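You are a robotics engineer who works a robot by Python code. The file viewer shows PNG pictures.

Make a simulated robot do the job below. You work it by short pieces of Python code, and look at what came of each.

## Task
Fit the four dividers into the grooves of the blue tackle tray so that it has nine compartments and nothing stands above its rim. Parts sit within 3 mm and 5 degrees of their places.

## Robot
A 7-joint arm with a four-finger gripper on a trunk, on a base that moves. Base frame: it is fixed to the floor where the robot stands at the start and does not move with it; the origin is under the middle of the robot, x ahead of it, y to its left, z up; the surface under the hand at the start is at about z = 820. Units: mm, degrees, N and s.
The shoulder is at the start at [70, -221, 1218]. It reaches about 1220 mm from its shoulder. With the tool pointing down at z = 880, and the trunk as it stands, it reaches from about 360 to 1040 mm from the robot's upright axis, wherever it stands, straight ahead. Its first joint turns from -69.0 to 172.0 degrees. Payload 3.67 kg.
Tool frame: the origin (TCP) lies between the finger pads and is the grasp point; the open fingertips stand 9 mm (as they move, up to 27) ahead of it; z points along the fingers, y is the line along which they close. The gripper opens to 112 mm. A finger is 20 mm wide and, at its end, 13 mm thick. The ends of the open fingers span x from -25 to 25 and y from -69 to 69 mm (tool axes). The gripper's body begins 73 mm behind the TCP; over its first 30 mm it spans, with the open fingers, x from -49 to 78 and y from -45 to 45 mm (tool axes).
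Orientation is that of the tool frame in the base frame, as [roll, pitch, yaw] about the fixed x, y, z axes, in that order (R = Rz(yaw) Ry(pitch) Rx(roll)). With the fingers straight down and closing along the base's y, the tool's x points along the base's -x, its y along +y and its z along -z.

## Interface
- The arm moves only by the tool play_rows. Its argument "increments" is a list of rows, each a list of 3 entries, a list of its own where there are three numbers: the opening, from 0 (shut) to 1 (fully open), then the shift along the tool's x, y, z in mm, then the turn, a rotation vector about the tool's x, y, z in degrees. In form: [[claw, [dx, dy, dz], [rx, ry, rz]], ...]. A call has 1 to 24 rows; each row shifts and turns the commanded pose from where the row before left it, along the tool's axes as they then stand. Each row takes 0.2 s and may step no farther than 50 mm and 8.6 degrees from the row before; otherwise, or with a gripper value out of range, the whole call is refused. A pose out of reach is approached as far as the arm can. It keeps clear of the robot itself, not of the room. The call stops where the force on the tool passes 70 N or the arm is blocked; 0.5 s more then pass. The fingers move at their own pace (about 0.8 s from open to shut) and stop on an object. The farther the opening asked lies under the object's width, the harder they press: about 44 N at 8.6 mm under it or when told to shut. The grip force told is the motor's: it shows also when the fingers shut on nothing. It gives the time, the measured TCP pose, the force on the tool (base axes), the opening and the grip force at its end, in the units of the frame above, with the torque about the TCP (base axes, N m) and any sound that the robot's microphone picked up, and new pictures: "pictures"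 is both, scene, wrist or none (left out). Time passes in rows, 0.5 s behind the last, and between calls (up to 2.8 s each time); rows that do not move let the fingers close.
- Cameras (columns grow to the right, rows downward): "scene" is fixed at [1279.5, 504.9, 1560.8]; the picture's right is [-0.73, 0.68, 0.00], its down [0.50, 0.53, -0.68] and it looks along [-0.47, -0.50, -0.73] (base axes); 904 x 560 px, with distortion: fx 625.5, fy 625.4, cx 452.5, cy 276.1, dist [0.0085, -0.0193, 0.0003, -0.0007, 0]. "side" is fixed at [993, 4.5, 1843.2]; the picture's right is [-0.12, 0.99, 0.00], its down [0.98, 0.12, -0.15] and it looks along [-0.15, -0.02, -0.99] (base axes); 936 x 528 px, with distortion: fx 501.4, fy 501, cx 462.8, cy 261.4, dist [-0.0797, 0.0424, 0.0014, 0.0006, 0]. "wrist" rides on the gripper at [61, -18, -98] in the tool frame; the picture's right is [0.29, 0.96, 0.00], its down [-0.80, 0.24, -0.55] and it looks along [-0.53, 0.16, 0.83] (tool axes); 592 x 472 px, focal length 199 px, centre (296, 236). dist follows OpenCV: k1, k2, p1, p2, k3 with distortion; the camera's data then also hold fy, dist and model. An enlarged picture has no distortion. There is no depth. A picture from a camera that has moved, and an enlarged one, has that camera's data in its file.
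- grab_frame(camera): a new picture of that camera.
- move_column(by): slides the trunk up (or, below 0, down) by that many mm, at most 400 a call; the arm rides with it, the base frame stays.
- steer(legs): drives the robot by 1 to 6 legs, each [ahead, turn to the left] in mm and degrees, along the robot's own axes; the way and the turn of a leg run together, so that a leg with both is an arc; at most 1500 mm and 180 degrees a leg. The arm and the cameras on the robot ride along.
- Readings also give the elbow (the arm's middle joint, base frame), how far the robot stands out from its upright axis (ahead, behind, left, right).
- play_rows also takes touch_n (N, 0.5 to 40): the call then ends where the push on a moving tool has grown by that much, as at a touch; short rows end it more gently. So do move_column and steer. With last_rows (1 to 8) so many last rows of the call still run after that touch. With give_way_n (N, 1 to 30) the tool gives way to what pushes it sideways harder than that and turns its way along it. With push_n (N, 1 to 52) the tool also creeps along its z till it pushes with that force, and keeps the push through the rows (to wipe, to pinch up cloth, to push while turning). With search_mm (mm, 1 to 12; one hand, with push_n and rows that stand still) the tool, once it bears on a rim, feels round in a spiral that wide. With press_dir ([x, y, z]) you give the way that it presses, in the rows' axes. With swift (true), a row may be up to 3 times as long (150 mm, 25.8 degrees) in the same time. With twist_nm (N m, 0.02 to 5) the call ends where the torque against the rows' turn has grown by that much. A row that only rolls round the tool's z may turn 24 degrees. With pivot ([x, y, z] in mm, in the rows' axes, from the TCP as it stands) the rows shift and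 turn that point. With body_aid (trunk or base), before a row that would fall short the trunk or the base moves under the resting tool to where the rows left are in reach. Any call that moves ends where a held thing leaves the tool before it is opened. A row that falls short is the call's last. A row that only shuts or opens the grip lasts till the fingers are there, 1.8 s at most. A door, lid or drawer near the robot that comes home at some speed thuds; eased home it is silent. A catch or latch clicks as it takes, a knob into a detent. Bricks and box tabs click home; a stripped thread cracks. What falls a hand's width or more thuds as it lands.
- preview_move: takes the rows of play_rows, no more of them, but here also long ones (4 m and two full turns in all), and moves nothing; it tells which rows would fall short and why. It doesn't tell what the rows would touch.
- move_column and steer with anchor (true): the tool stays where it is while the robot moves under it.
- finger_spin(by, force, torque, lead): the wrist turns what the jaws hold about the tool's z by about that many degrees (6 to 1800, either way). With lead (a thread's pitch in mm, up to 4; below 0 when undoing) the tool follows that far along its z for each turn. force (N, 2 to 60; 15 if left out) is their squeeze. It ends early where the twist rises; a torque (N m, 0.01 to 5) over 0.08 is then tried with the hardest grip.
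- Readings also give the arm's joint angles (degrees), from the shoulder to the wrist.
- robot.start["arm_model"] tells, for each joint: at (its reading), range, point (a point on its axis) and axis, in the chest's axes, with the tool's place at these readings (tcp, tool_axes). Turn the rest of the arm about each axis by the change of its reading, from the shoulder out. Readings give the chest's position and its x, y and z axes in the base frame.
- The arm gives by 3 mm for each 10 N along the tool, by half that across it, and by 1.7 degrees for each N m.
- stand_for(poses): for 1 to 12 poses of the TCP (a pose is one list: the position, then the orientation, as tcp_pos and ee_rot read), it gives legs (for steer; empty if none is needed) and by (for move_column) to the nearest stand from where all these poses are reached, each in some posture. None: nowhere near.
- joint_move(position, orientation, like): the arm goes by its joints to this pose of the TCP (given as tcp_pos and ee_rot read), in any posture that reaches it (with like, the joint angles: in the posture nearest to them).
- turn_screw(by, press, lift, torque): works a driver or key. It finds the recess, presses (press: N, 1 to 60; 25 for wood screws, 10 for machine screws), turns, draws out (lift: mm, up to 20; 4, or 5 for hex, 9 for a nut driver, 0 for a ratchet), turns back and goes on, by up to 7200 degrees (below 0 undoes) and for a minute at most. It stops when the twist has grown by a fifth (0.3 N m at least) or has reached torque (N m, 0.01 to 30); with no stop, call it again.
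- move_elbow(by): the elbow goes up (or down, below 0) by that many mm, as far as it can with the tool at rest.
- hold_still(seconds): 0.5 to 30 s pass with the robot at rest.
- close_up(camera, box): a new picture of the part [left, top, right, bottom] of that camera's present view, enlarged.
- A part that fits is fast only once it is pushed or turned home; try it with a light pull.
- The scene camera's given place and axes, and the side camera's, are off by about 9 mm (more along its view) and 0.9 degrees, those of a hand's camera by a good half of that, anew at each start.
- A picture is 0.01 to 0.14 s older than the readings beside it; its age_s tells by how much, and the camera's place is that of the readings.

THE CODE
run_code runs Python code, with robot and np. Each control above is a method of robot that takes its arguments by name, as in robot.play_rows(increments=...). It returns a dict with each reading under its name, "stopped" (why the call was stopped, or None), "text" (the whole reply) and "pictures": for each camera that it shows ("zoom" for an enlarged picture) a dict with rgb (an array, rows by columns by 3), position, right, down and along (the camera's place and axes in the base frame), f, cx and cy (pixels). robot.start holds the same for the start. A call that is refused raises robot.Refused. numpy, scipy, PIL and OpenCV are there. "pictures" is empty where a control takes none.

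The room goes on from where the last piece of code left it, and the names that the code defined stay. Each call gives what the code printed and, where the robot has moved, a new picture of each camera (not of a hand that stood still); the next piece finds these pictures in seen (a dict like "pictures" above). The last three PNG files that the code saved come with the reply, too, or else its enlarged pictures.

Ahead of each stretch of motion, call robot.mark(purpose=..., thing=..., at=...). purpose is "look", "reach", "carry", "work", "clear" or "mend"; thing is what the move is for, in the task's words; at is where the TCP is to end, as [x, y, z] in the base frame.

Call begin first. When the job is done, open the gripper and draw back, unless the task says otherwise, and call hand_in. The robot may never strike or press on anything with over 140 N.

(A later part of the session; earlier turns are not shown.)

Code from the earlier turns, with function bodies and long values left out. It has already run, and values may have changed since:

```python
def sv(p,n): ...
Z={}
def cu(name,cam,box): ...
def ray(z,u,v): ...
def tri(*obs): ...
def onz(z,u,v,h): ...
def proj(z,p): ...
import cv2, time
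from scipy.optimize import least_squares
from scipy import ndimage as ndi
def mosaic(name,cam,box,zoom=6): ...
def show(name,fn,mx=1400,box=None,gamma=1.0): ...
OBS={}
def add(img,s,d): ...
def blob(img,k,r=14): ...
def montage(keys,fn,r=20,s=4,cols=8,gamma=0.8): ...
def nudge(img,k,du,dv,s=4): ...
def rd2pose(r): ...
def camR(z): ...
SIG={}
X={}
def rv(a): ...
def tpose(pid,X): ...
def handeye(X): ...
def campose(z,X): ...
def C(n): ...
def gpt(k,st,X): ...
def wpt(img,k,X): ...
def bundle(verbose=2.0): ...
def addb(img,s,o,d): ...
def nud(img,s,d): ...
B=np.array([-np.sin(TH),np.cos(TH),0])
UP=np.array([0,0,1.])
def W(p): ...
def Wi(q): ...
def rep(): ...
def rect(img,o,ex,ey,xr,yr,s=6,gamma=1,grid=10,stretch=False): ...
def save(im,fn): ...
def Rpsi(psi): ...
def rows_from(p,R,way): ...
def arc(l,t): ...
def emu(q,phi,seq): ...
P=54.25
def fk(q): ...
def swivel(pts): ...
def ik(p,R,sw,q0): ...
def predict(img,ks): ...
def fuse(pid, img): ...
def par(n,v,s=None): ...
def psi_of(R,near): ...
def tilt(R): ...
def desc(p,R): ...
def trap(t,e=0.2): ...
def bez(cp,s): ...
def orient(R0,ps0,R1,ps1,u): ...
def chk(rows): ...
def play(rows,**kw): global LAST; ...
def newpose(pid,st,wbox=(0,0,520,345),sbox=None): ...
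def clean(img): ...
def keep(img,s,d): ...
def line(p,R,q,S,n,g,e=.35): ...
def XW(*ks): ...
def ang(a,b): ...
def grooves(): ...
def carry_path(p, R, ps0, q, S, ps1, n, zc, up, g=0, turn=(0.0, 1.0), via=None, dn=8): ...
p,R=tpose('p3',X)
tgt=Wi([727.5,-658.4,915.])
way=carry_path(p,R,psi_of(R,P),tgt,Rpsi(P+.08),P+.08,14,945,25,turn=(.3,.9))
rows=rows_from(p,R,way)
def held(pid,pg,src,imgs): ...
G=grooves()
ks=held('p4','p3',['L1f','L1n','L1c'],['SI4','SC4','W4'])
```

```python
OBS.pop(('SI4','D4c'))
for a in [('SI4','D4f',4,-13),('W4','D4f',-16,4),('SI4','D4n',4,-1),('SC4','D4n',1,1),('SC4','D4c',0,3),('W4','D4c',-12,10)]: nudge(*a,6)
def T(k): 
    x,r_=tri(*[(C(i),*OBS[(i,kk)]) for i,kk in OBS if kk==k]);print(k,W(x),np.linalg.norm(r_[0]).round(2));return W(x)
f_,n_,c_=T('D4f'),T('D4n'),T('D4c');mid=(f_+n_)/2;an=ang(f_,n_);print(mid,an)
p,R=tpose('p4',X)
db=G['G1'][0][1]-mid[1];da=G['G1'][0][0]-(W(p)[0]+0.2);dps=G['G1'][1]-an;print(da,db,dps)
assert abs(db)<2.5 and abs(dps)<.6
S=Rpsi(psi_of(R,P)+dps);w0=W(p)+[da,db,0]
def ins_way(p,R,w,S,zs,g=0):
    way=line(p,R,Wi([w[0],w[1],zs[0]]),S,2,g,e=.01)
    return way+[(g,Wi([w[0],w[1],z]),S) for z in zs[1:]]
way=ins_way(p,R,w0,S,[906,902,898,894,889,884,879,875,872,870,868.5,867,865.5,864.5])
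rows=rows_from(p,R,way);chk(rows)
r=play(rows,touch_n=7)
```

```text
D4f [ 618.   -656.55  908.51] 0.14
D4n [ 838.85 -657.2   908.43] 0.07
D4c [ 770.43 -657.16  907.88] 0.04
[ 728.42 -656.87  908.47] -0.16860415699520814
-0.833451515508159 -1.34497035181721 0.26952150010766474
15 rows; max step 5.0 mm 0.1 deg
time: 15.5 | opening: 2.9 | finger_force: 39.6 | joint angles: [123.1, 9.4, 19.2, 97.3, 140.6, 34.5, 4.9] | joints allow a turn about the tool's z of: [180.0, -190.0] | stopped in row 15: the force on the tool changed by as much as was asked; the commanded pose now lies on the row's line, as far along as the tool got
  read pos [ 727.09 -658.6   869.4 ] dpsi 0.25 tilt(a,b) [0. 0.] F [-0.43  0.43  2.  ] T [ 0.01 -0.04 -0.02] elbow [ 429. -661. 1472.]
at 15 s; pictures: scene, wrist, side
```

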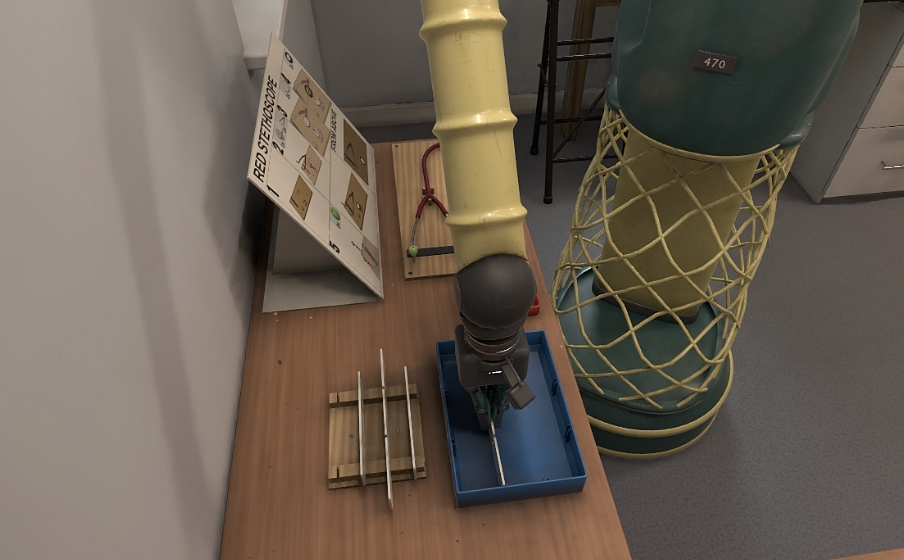

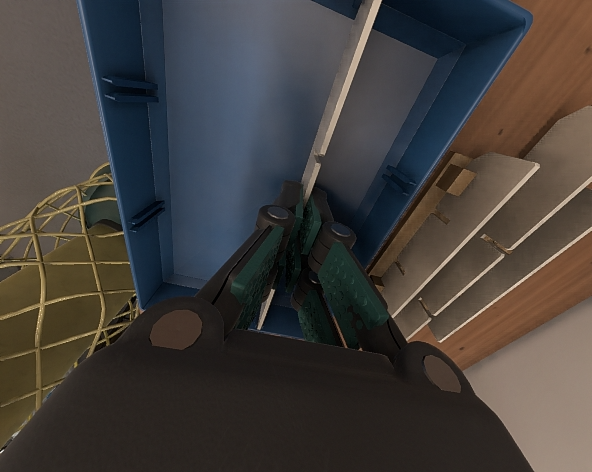

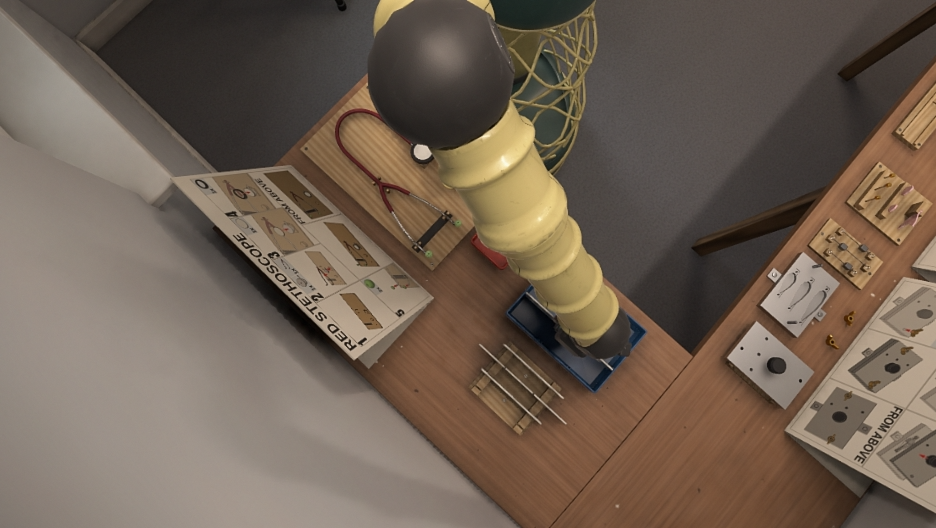

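```python
newpose('p5','o3',wbox=(60,0,560,345),sbox=[425,325,600,510]);mosaic('SI5','side',[500,250,656,395])
ks=held('p5','p3',['L1f','L1n','L1c'],['SI5','SC5','W5']);montage(ks,'a.png',r=30,s=4,cols=4,gamma=.7)
show('SC5','b.png',gamma=.6)
show('SI5','c.png',gamma=.6)
```

```text
p5 cam-implied minus reading [-0.13  0.11  0.3 ] [ 0.1  -0.01  0.12]
b.png scale 1.2556053811659194
c.png scale 1.4629049111807733
at 15 s; pictures: a.png, b.png, c.png
```

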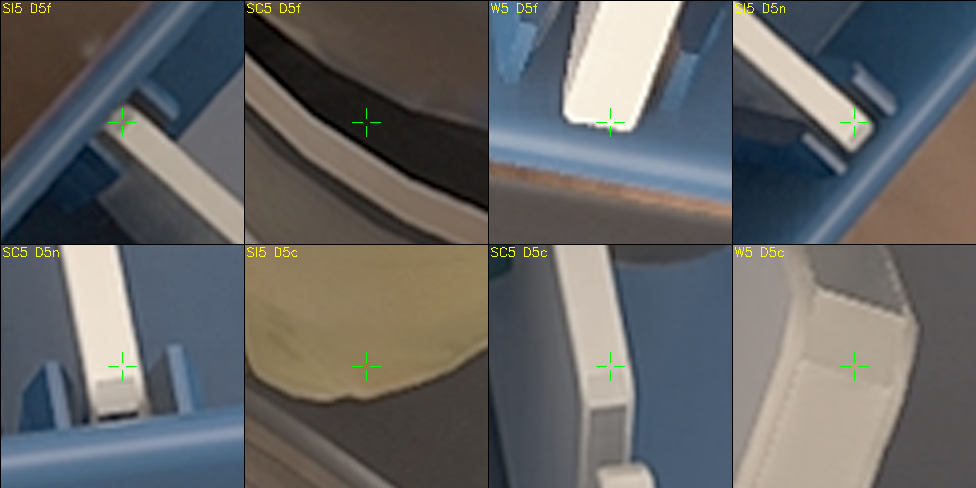

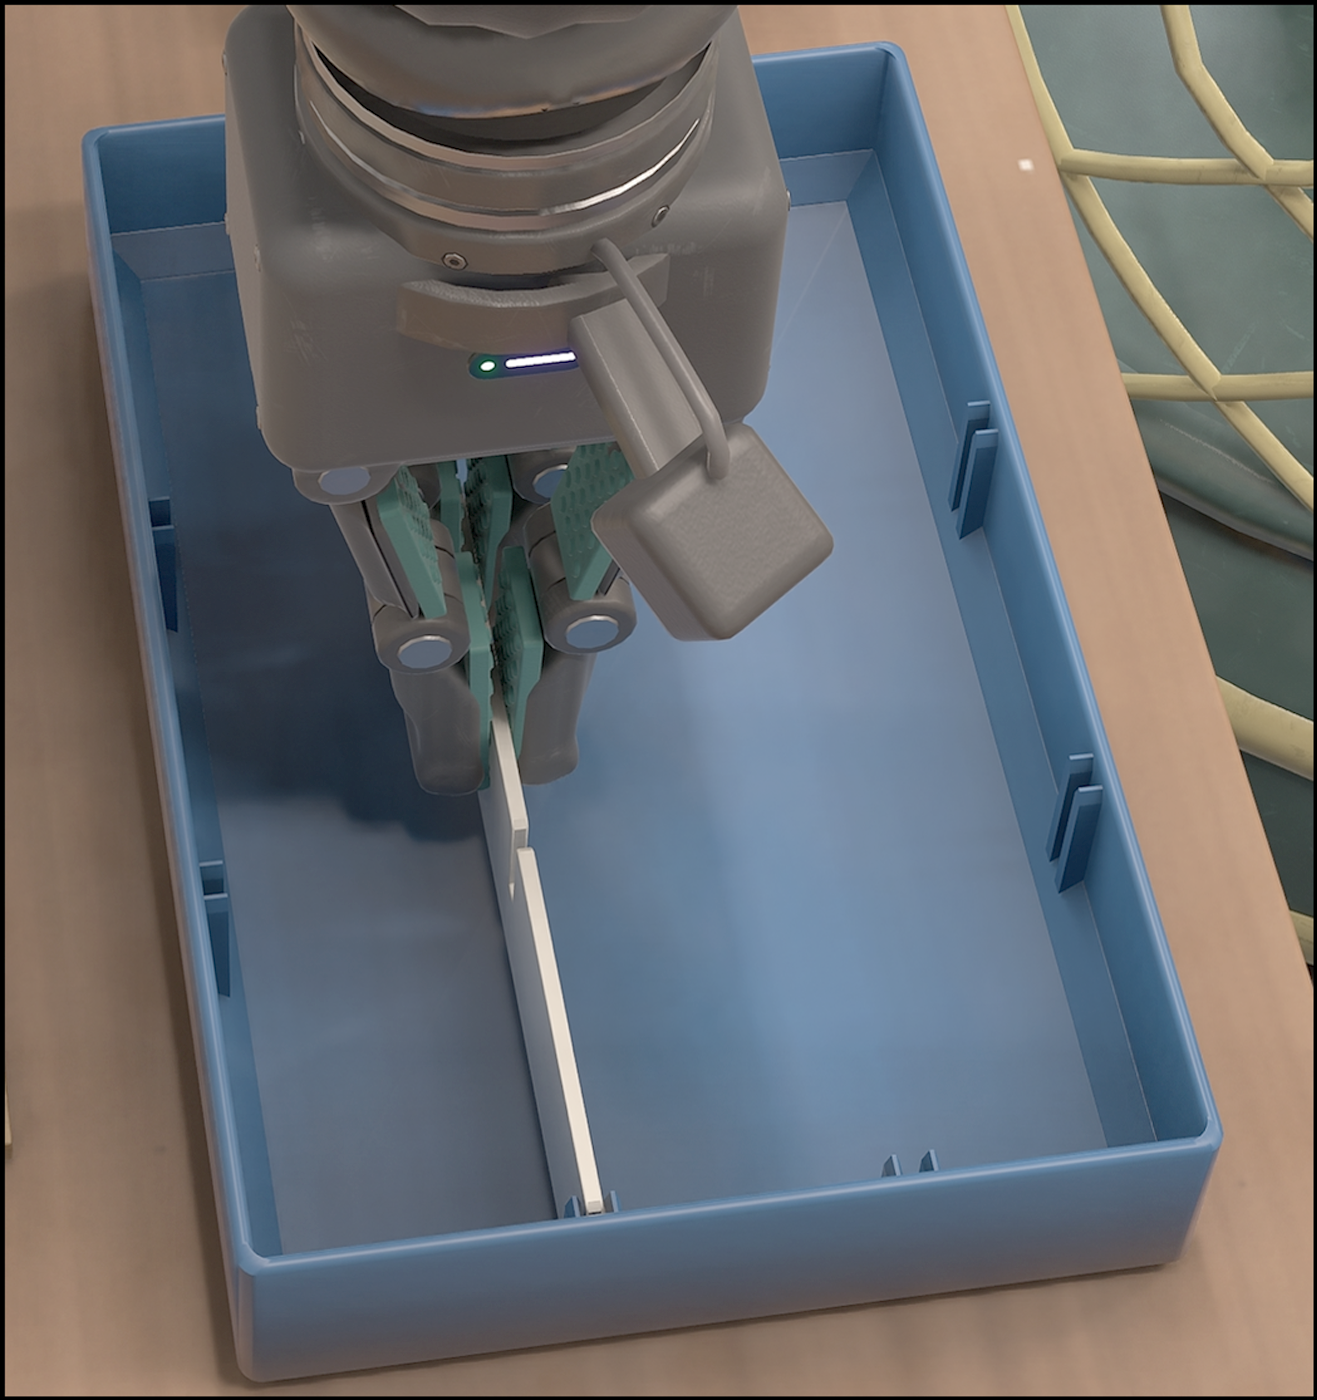

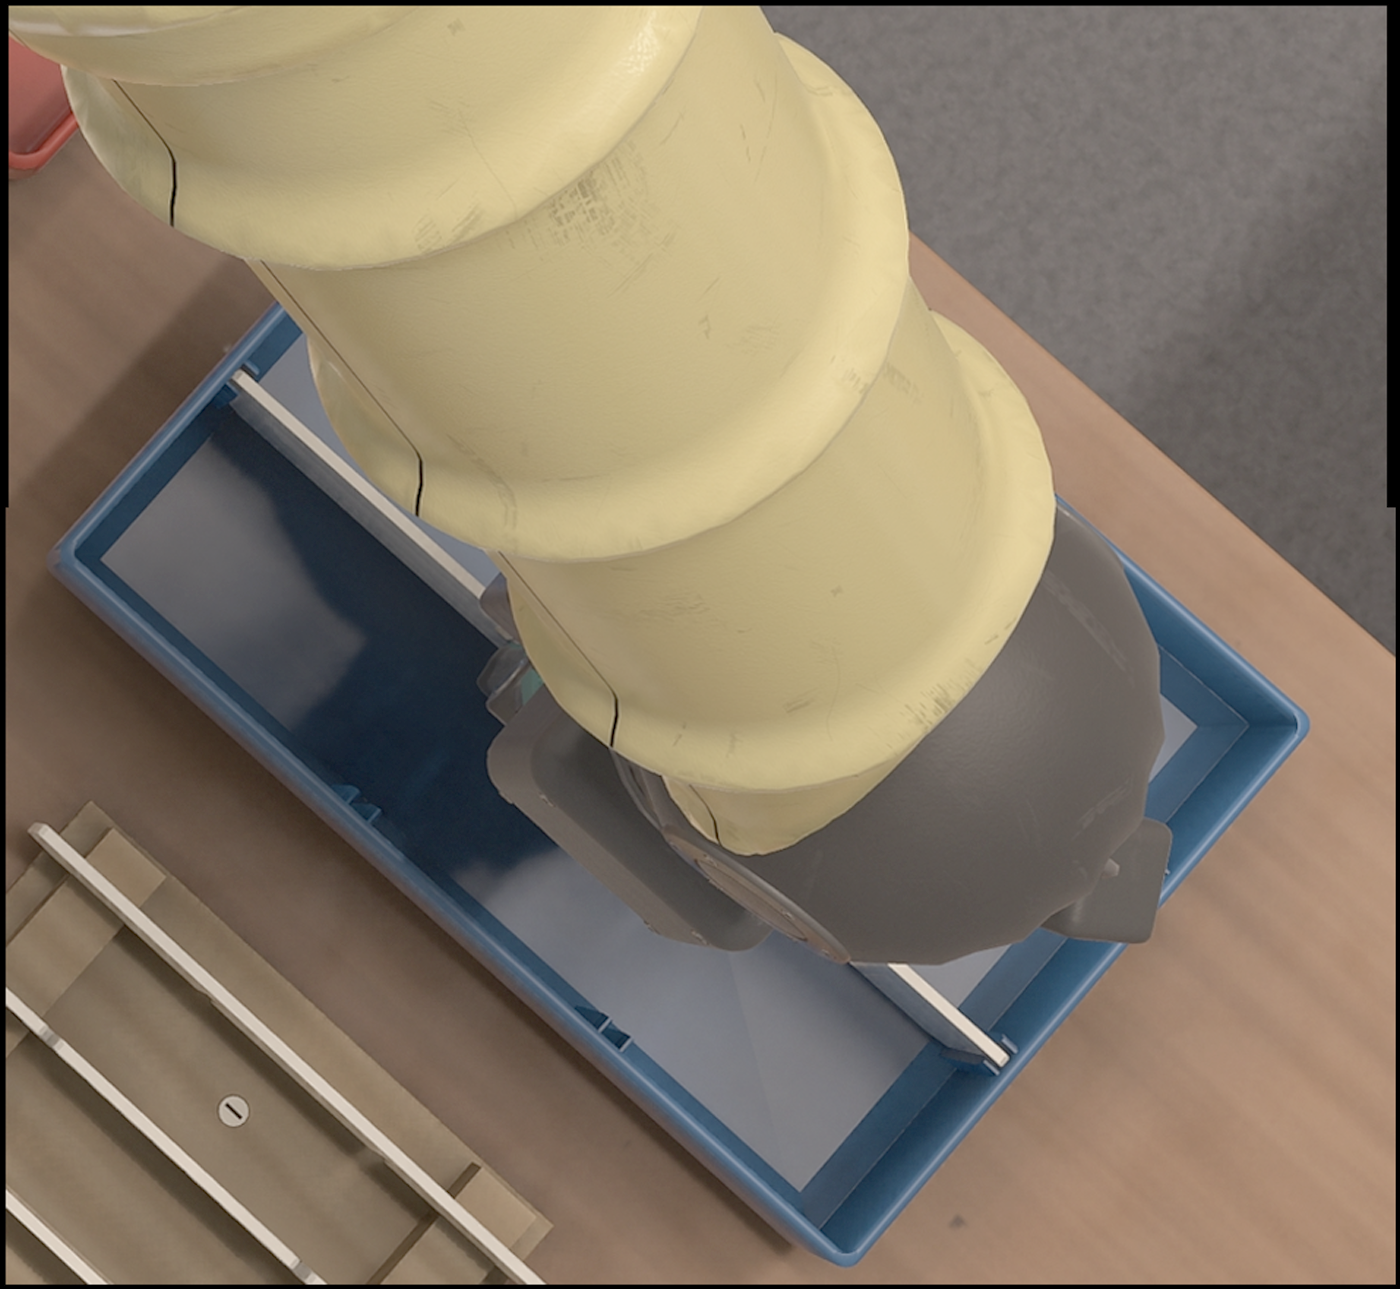

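```python
for k in [('SC5','D5f'),('SI5','D5c')]: OBS.pop(k)
for a in [('SI5','D5f',0,2),('W5','D5f',-11,3),('SI5','D5n',0,6),('SC5','D5n',-8,14),('SC5','D5c',-4,6),('W5','D5c',-8,9)]: nudge(*a,4)
add('SC5',1.255605,{'gk_++':(424.5,652.5),'gk_+-':(592,633.5),'gb_++':(344,478)})
sd=bundle();print(desc(*tpose('p5',X)));T('D5f');T('D5n');T('D5c');print('L1 top',XW('L1f','L1n'),X['ztab'],W(X['Xscr1']))
Z['si_t1']['cam']='side'
print('floor corner',W(tri((C('SC0'),1200+799/1.238938,1230+196/1.238938),(C('si_t1'),366,75))[0]),'cove top',W(tri((C('SC0'),1200+824/1.238938,1230+146/1.238938),(C('si_t1'),371,47))[0]))
# cross-section views of the far wall / near wall to find the rim top
ims=[rect(i,Wi([614.3,0,0]),B,UP,(-720,-550),(815,875),s=8,gamma=.6) for i in('SC0','W1','W2')]
save(np.vstack(ims),'a.png')
```

```text
cost 55.783498567463226 n 271
  res W2 L1d [-2.23  2.54]
pos [ 727.45 -658.84  869.41] dpsi 0.29 tilt(a,b) [ 0.05 -0.08]
D5f [ 617.07 -659.52  862.52] 0.03
D5n [ 837.86 -658.21  862.45] 0.08
D5c [ 769.71 -658.62  863.09] 0.03
L1 top [ 727.83 -858.88  863.94] [818.83] [ 727.9  -842.95  825.16]
floor corner [ 622.93 -566.08  825.32] cove top [ 617.48 -560.04  833.74]
at 15 s; pictures: a.png
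```

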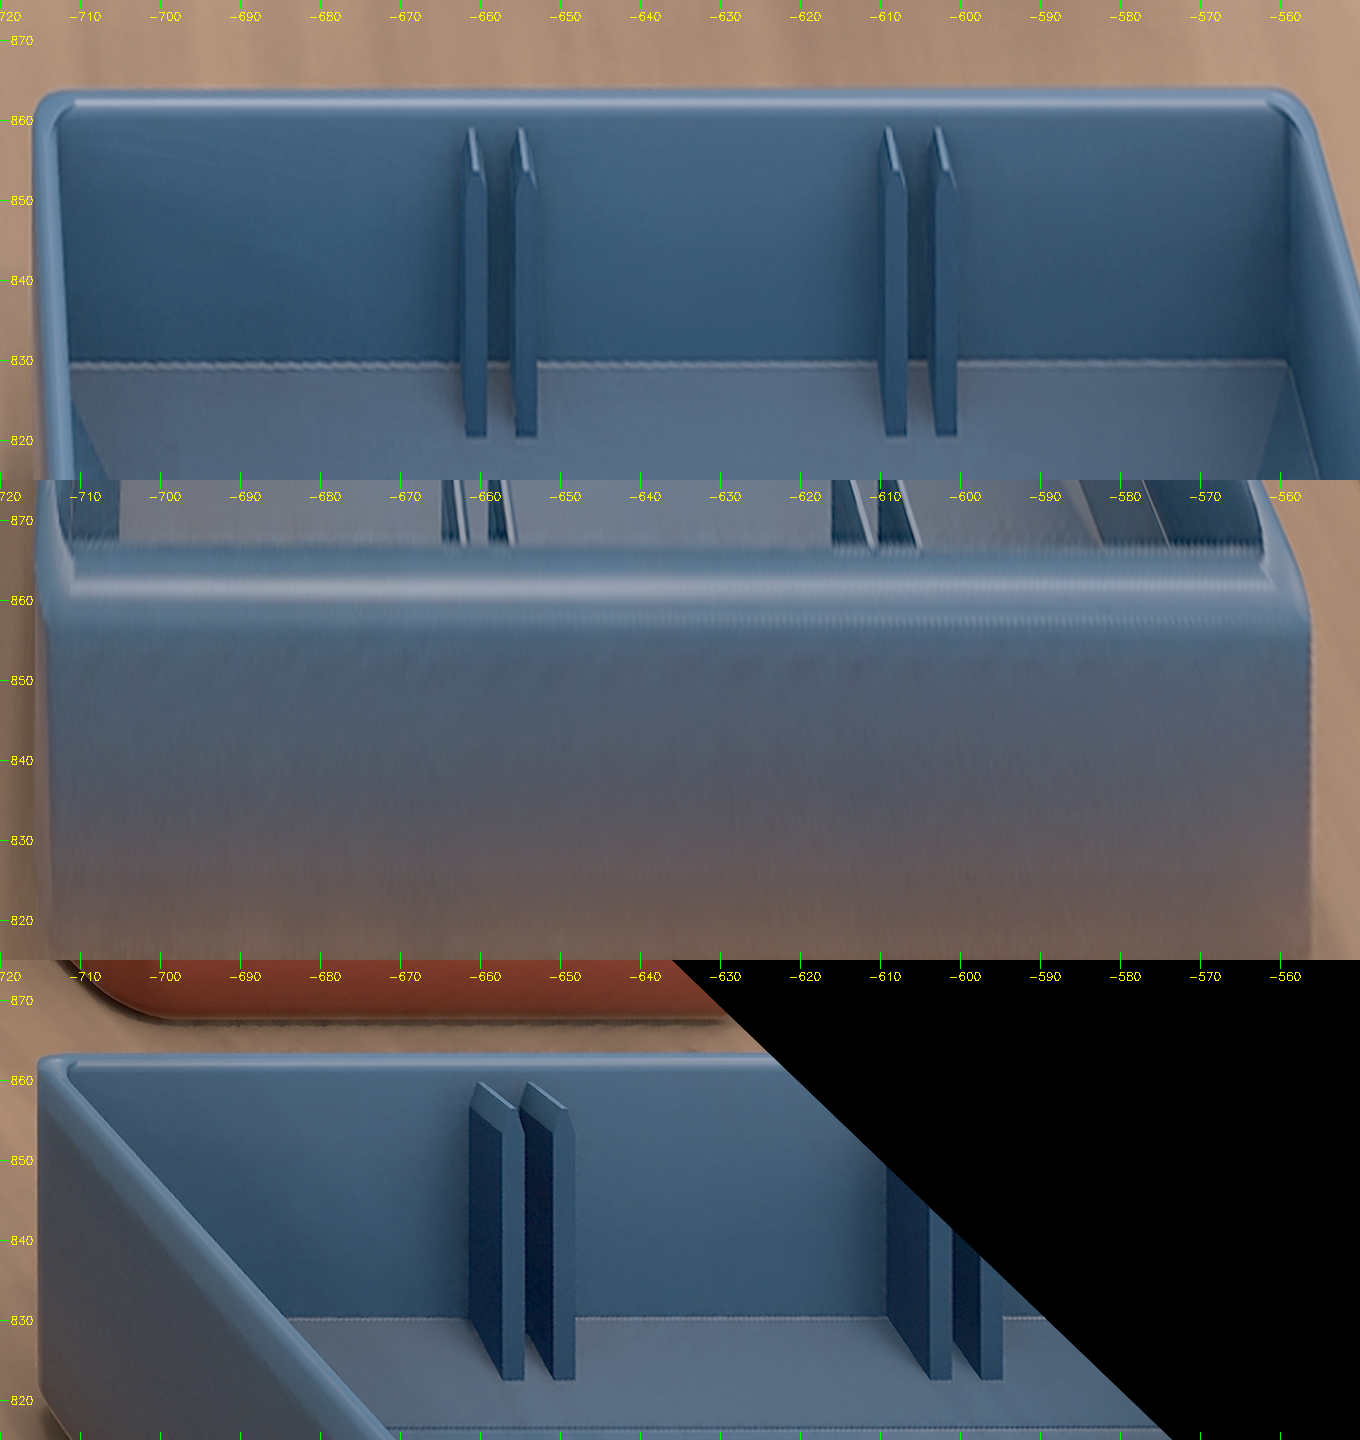

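```python
robot.mark(purpose='work',thing='first long divider',at=Wi([727.5,-658.7,868]).round(1).tolist())
r=play([[0,[0,0,2.5],[0,0,0]],[0,[0,0,2],[0,0,0]],[0,[0,0,1],[0,0,0]]])
newpose('p6','o3',wbox=(230,100,400,345),sbox=[425,400,575,494]);mosaic('SI6','side',[500,250,656,395])
ks=held('p6','p3',['L1f','L1n','L1c'],['SI6','SC6','W6']);montage(ks,'a.png',r=30,s=4,cols=4,gamma=.7)
```

```text
time: 16.1 | opening: 2.9 | finger_force: 40.0 | joint angles: [123.0, 9.4, 19.3, 97.2, 140.5, 34.6, 5.0] | joints allow a turn about the tool's z of: [180.0, -190.0]
  read pos [ 727.09 -658.6   869.3 ] dpsi 0.25 tilt(a,b) [0. 0.] F [ 0.14 -0.02 12.1 ] T [ 0.05  0.07 -0.01] elbow [ 431. -664. 1470.]
p6 cam-implied minus reading [-0.19  0.18  0.31] [ 0.08 -0.03  0.12]
at 16 s; pictures: scene, wrist, side, a.png
```

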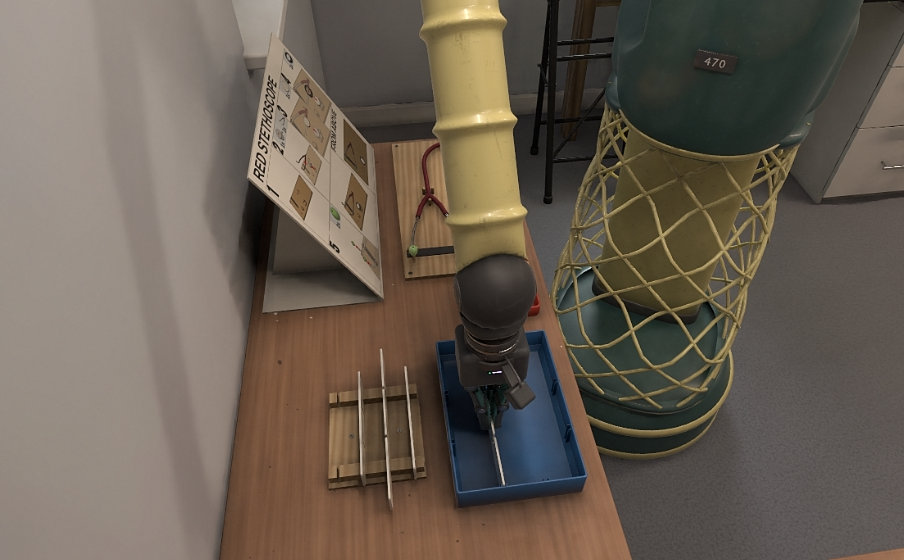

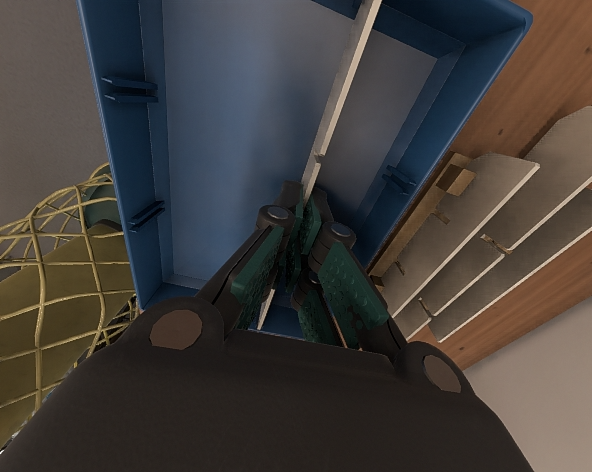

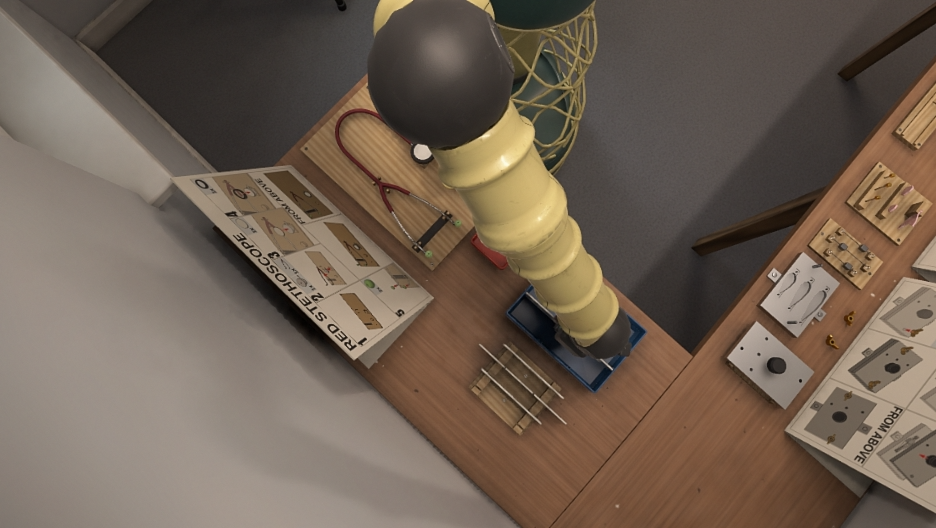

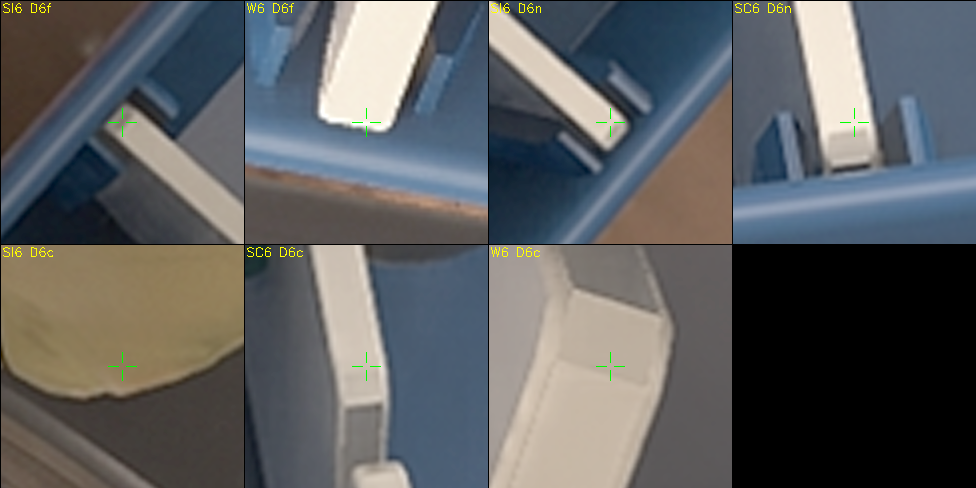

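```python
for k in [k for k in OBS if k[1][:2]=='D6']: OBS.pop(k)
p,R=tpose('p5',X)
def prev(seq,p,R): return robot.preview_move(increments=rows_from(p,R,[(.16,Wi(w),Rpsi(ps)) for w,ps in seq]))['text']
pre=[((727,-658,910),P),((727,-795,910),P),((727,-795,872),P),((727,-795,940),P)]
for m in (0,3,6,10):
    print('C',m,prev(pre+[((727,-700,950),P-90),((727,-606,940),P-180-m),((727,-606,915),P-180-m),((727,-606,865),P-180-m)],p,R))
for m in (0,10,20):
    print('B',m,prev(pre+[((727,-700,950),P+90),((727,-606,940),P+180+m),((727,-606,915),P+180+m),((727,-606,865),P+180+m)],p,R))
for m in (0,5):
    print('B+S1',m,prev(pre+[((727,-700,950),P+90),((727,-606,940),P+180),((727,-606,865),P+180),((727,-606,915),P+180),((749,-827,915),P+180+m),((749,-827,872),P+180+m)],p,R))
```

```text
C 0 every row is in reach
C 3 would fall short: row 6, 7, 8 (row 6: joint 5, 7 at its end (1 is at the shoulder); short by 3.0 mm and 2.0 degrees; another posture of the arm reaches the last pose; with body_aid the robot looks for a place from which the rows are in reach)
C 6 would fall short: row 6, 7, 8 (row 6: joint 5, 7 at its end (1 is at the shoulder); short by 7.0 mm and 5.0 degrees; another posture of the arm reaches the last pose; with body_aid the robot looks for a place from which the rows are in reach)
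C 10 would fall short: row 6, 7, 8 (row 6: joint 5, 7 at its end (1 is at the shoulder); short by 10.0 mm and 9.0 degrees; another posture of the arm reaches the last pose; with body_aid the robot looks for a place from which the rows are in reach)
B 0 every row is in reach
B 10 every row is in reach
B 20 every row is in reach
B+S1 0 would fall short: row 9, 10 (row 9: joint 7 at its end (1 is at the shoulder); short by 6.0 mm and 0.0 degrees; another posture of the arm reaches the last pose; with body_aid the robot looks for a place from which the rows are in reach)
B+S1 5 would fall short: row 9, 10 (row 9: joint 7 at its end (1 is at the shoulder); short by 40.0 mm and 1.0 degrees; another posture of the arm reaches the last pose; with body_aid the robot looks for a place from which the rows are in reach)
at 16 s; pictures: scene, wrist, side
```

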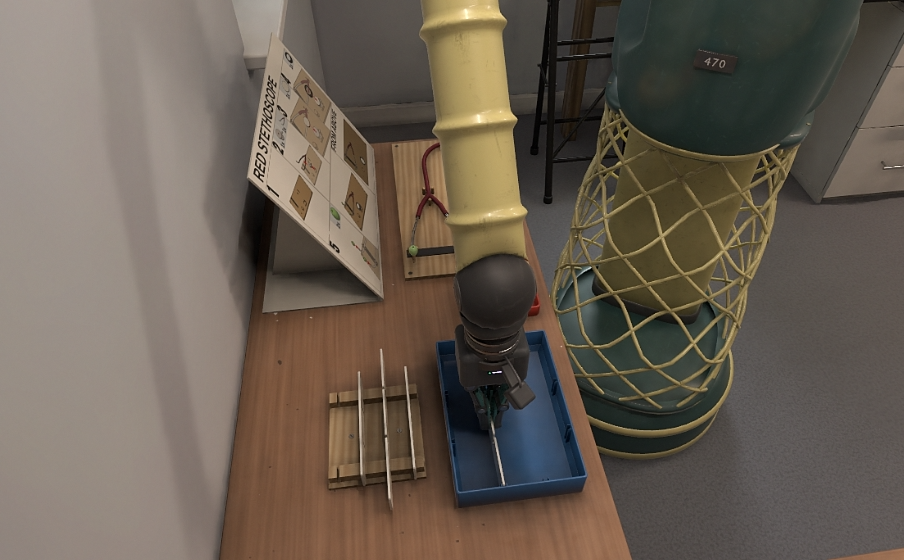

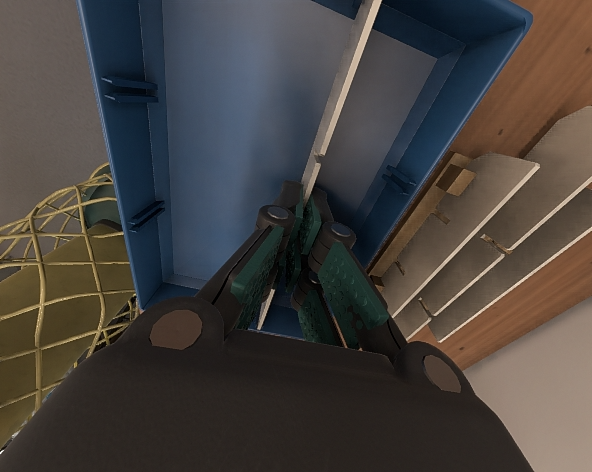

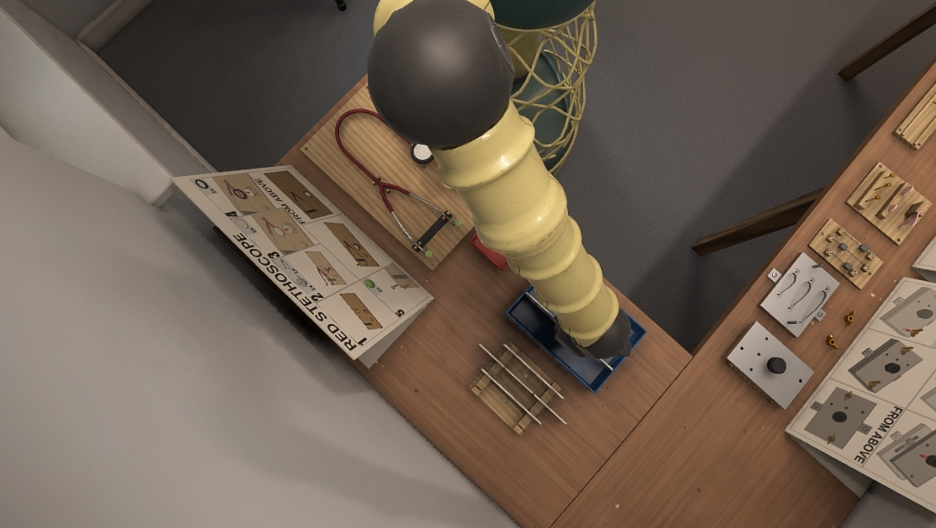

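```python
p,R=tpose('p5',X);tgt=Wi([*XW('L2f','L2n')[:2],873.5]);print(W(tgt))
p=p-[0,0,1]
way=carry_path(p,R,psi_of(R,P),tgt,Rpsi(P+.05),P+.05,12,922,22,g=.16,dn=22,turn=(.2,.8))
for g,q,S in way: print(W(q))
rows=rows_from(p,R,way);chk(rows)
robot.mark(purpose='clear',thing='first long divider',at=p.round(1).tolist())
r=play([[0,[0,0,-3.5],[0,0,0]],[.16,[0,0,0],[0,0,0]]])
assert r['opening']>12
robot.mark(purpose='reach',thing='second long divider',at=tgt.round(1).tolist())
r=play(rows)
newpose('p7','o18',wbox=(60,0,520,345),sbox=[310,385,460,479]);mosaic('SI7','side',[500,250,656,395]);mosaic('ST7','scene',[432,325,590,510])
ks=predict('W7',[k[1:] for k in X if k[0]=='X' and k[1] not in 'eyD' and k[1:3]!='L1'])
montage(ks,'a.png',r=40,s=2,cols=8,gamma=.7)
ks=predict('SC7',['gk_++','gk_+-','gb_++','gb_+-']);montage(ks,'b.png',r=34,s=4,cols=4,gamma=.6)
show('ST7','c.png',gamma=.6)
```

```text
[ 727.63 -794.88  873.5 ]
[ 727.45 -658.84  872.32]
[ 727.45 -658.84  884.04]
[ 727.45 -660.05  903.47]
[ 727.48 -678.52  916.07]
[ 727.51 -701.73  919.25]
[ 727.54 -725.15  920.17]
[ 727.57 -748.59  919.77]
[ 727.6  -771.92  917.6 ]
[ 727.62 -792.74  908.32]
[ 727.63 -794.88  889.13]
[ 727.63 -794.88  877.41]
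[ 727.63 -794.88  873.5 ]
12 rows; max step 23.4 mm 0.0 deg
time: 17.1 | opening: 18.0 | finger_force: 0.1 | joint angles: [122.9, 9.5, 19.2, 97.2, 140.4, 34.5, 5.0] | joints allow a turn about the tool's z of: [180.0, -190.0]
  read pos [ 727.87 -659.51  867.1 ] dpsi 0.35 tilt(a,b) [0. 0.] F [-0.01 -0.5  -0.2 ] T [ 0.01 -0.02  0.  ] elbow [ 431. -664. 1469.]
time: 20.0 | opening: 18.0 | finger_force: 0.0 | joint angles: [119.2, 18.6, 19.3, 86.1, 139.3, 42.4, -6.0] | joints allow a turn about the tool's z of: [190.0, -180.0]
  read pos [ 726.1  -794.84  872.6 ] dpsi -0.15 tilt(a,b) [-0.3  0.2] F [-0.73  0.33 -0.3 ] T [ 0.   -0.04 -0.03] elbow [ 390. -733. 1432.]
p7 cam-implied minus reading [ 1.23  1.14 -0.69] [ 0.19 -0.    0.09]
c.png scale 1.2556053811659194
at 20 s; pictures: scene, wrist, side, a.png, b.png, c.png
```

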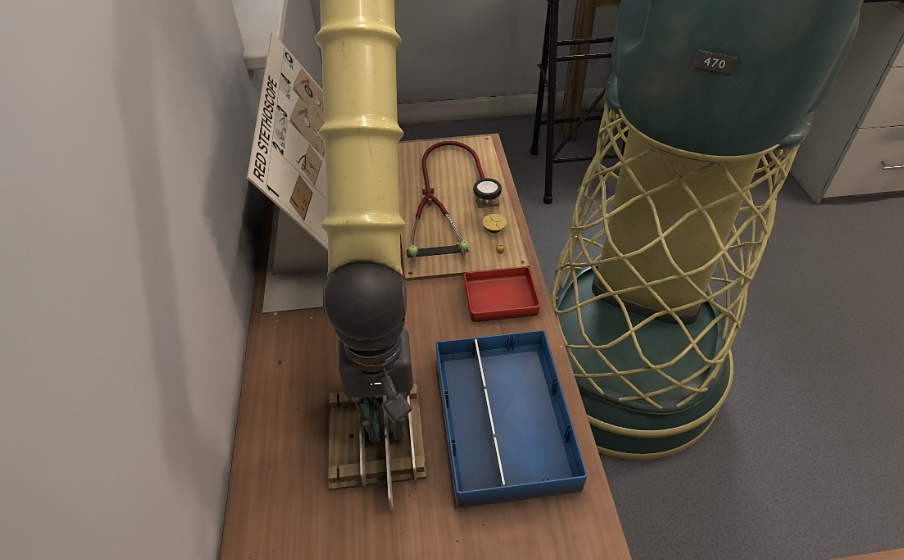

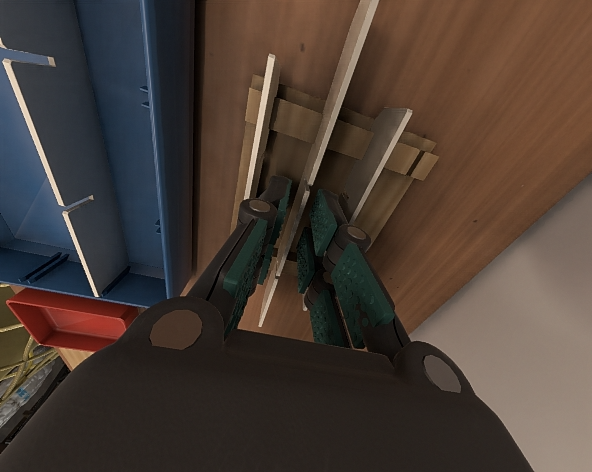

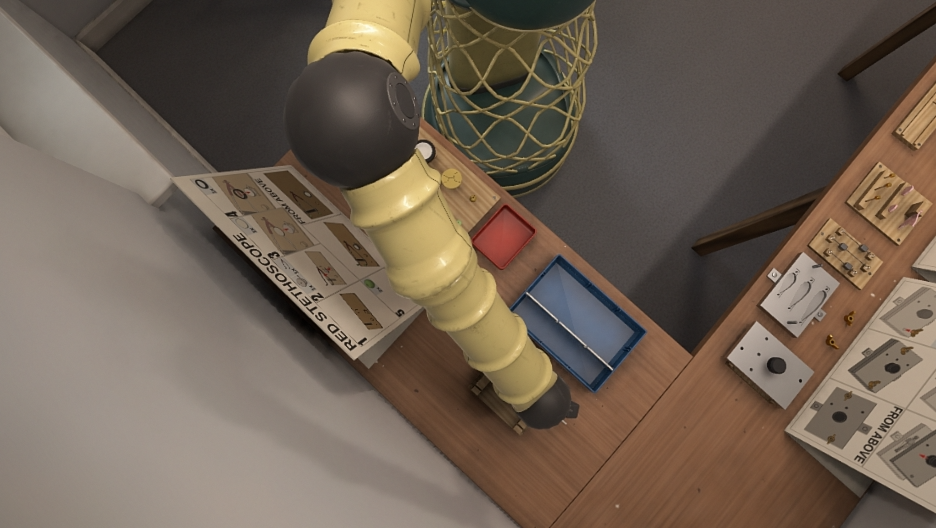

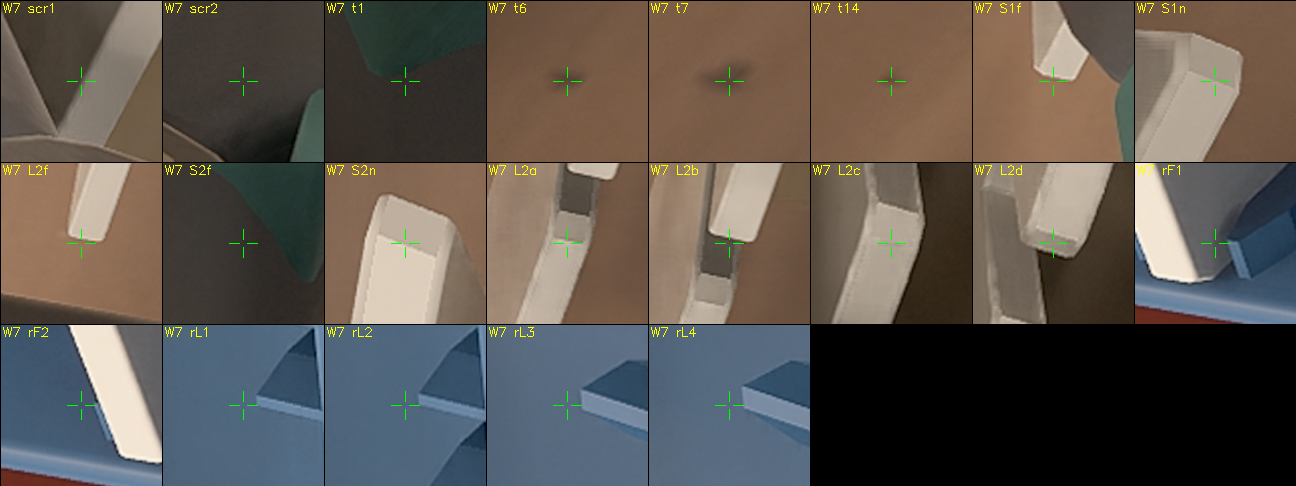

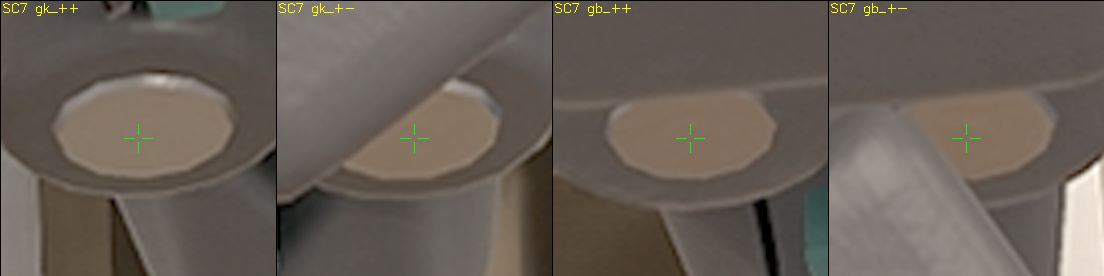

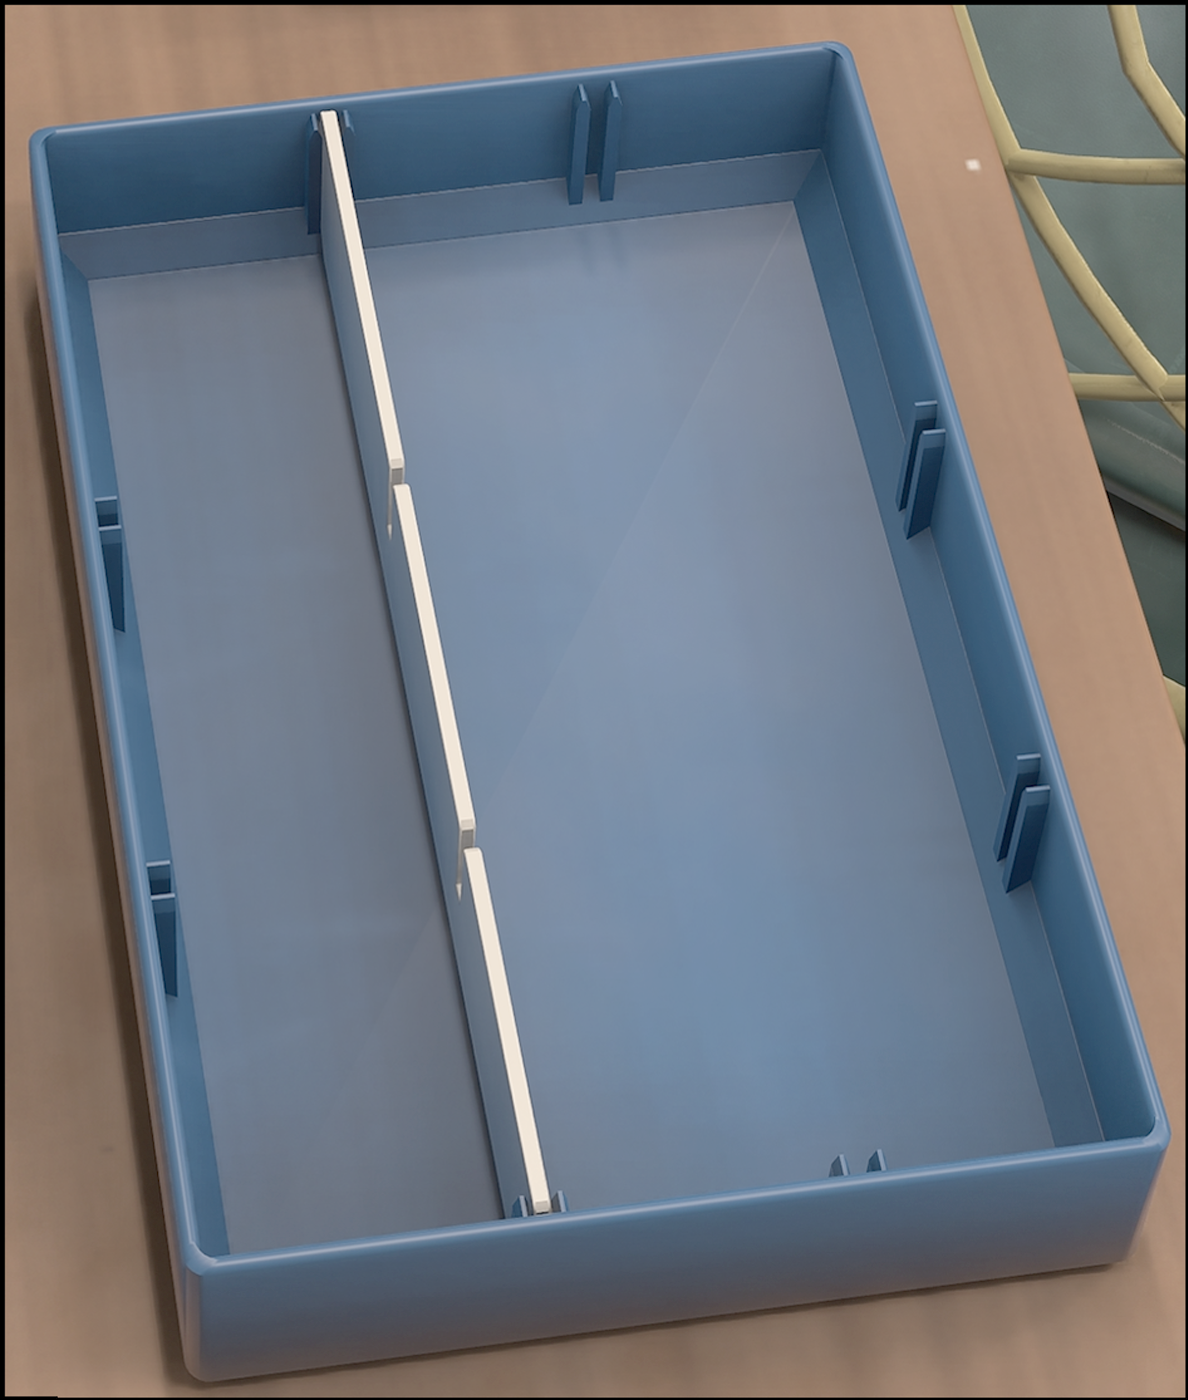

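```python
keep('W7',2,{'t6':(-1,-1),'t7':(-2,-3),'t14':(0,-2),'S1f':(6,-3),'S1n':(-4,-2),'L2f':(5,-4),'S2n':(4,3),'L2a':(2,-3),'L2b':(2,-5),'L2c':(2,-2),'L2d':(2,-8)})
keep('SC7',4,{'gk_++':(6,-7),'gb_++':(1,-8)})
for k in OBS:
    if k[0]=='W7': SIG[k]=2
sd=bundle();print(desc(*tpose('p7',X)),XW('L2f','L2n'),ang(XW('L2f'),XW('L2n')))
def match(ref,cur,q,r=22,sr=25,q2=None):
    a,b=C(ref),C(cur);ua=proj(a,q);ub=proj(b,q if q2 is None else q2)
    H,Wd=b['rgb'].shape[:2]
    if not(r+sr<ub[0]<Wd-r-sr and r+sr<ub[1]<H-r-sr): return None
    gp=lambda z,u,n:cv2.getRectSubPix(cv2.cvtColor(z['rgb'],cv2.COLOR_RGB2GRAY).astype(np.float32),(2*n+1,2*n+1),(float(u[0]),float(u[1])))
    hp=lambda x:ndi.gaussian_filter(np.log(x+10),.8)-ndi.gaussian_filter(np.log(x+10),3)
    m=cv2.matchTemplate(hp(gp(b,ub,r+sr)),hp(gp(a,ua,r+sr))[sr:-sr,sr:-sr],cv2.TM_CCOEFF_NORMED);j,i=np.unravel_index(m.argmax(),m.shape)
    if min(i,j)==0 or max(i,j)==2*sr: return None
    sp=lambda a,b,c:.5*(a-c)/(a-2*b+c)
    return ub+[i-sr+sp(*m[j,i-1:i+2]),j-sr+sp(*m[j-1:j+2,i])],m.max()
TC=np.array([727.6,-636.2,0]);TRAY=np.zeros(3)
def tray_map(q,d=None):
    d=TRAY if d is None else d
    return Wi(rv([0,0,d[2]])@(W(q)-TC)+TC+[d[0],d[1],0])
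def track(pairs,thr=.75):
    global TRAY
    pts=[X[k] for k in X if k[:2]=='Xr']+[Wi([a,b,862]) for a in(614.8,840.4) for b in(-713.5,-559)]
    M=[]
    for ref,cur in pairs:
        for q in pts:
            m=match(ref,cur,q,r=16,sr=14,q2=tray_map(q))
            if m and m[1]>thr: M.append((C(cur),q,m[0]))
    f=lambda d:np.concatenate([proj(z,tray_map(q,d))-u for z,q,u in M])
    s=least_squares(f,TRAY,loss='soft_l1',f_scale=.5);TRAY=s.x;print('tray shift',s.x,'n',len(M),'median res',np.median(abs(f(s.x))).round(2))
def grooves():
    G={};g=lambda *ks:np.mean([W(tray_map(X['X'+k])) for k in ks],0)
    for n,(a,b) in dict(G1=(('rF1','rF2'),('rN1','rN2')),G2=(('rF3','rF4'),('rN3','rN4')),H1=(('rL1','rL2'),('rR1','rR2')),H2=(('rL3','rL4'),('rR3','rR4'))).items():
        G[n]=(g(*a,*b),ang(g(*a),g(*b)));print(n,G[n][0],G[n][1].round(2))
    return G
track([('SC0','ST7')]);track([('SI0','SI7')]);track([('SC0','ST7'),('SI0','SI7')]);G=grooves()
```

```text
cost 57.8767391701805 n 284
  res W2 L1d [-2.23  2.55]
pos [ 726.88 -794.89  872.57] dpsi -0.13 tilt(a,b) [-0.24  0.06] [ 727.64 -794.91  863.71] 0.10380864934941769
tray shift [ 0.23 -0.34  0.18] n 15 median res 0.11
tray shift [ 0.27 -0.35  0.17] n 13 median res 0.21
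tray shift [ 0.25 -0.35  0.18] n 28 median res 0.15
G1 [ 727.91 -658.48  860.72] 0.3
G2 [ 727.59 -606.46  860.58] 0.33
H1 [ 699.83 -636.65  860.81] 0.31
H2 [ 772.75 -636.26  860.71] 0.3
at 20 s; pictures: none, as the robot has not moved
```

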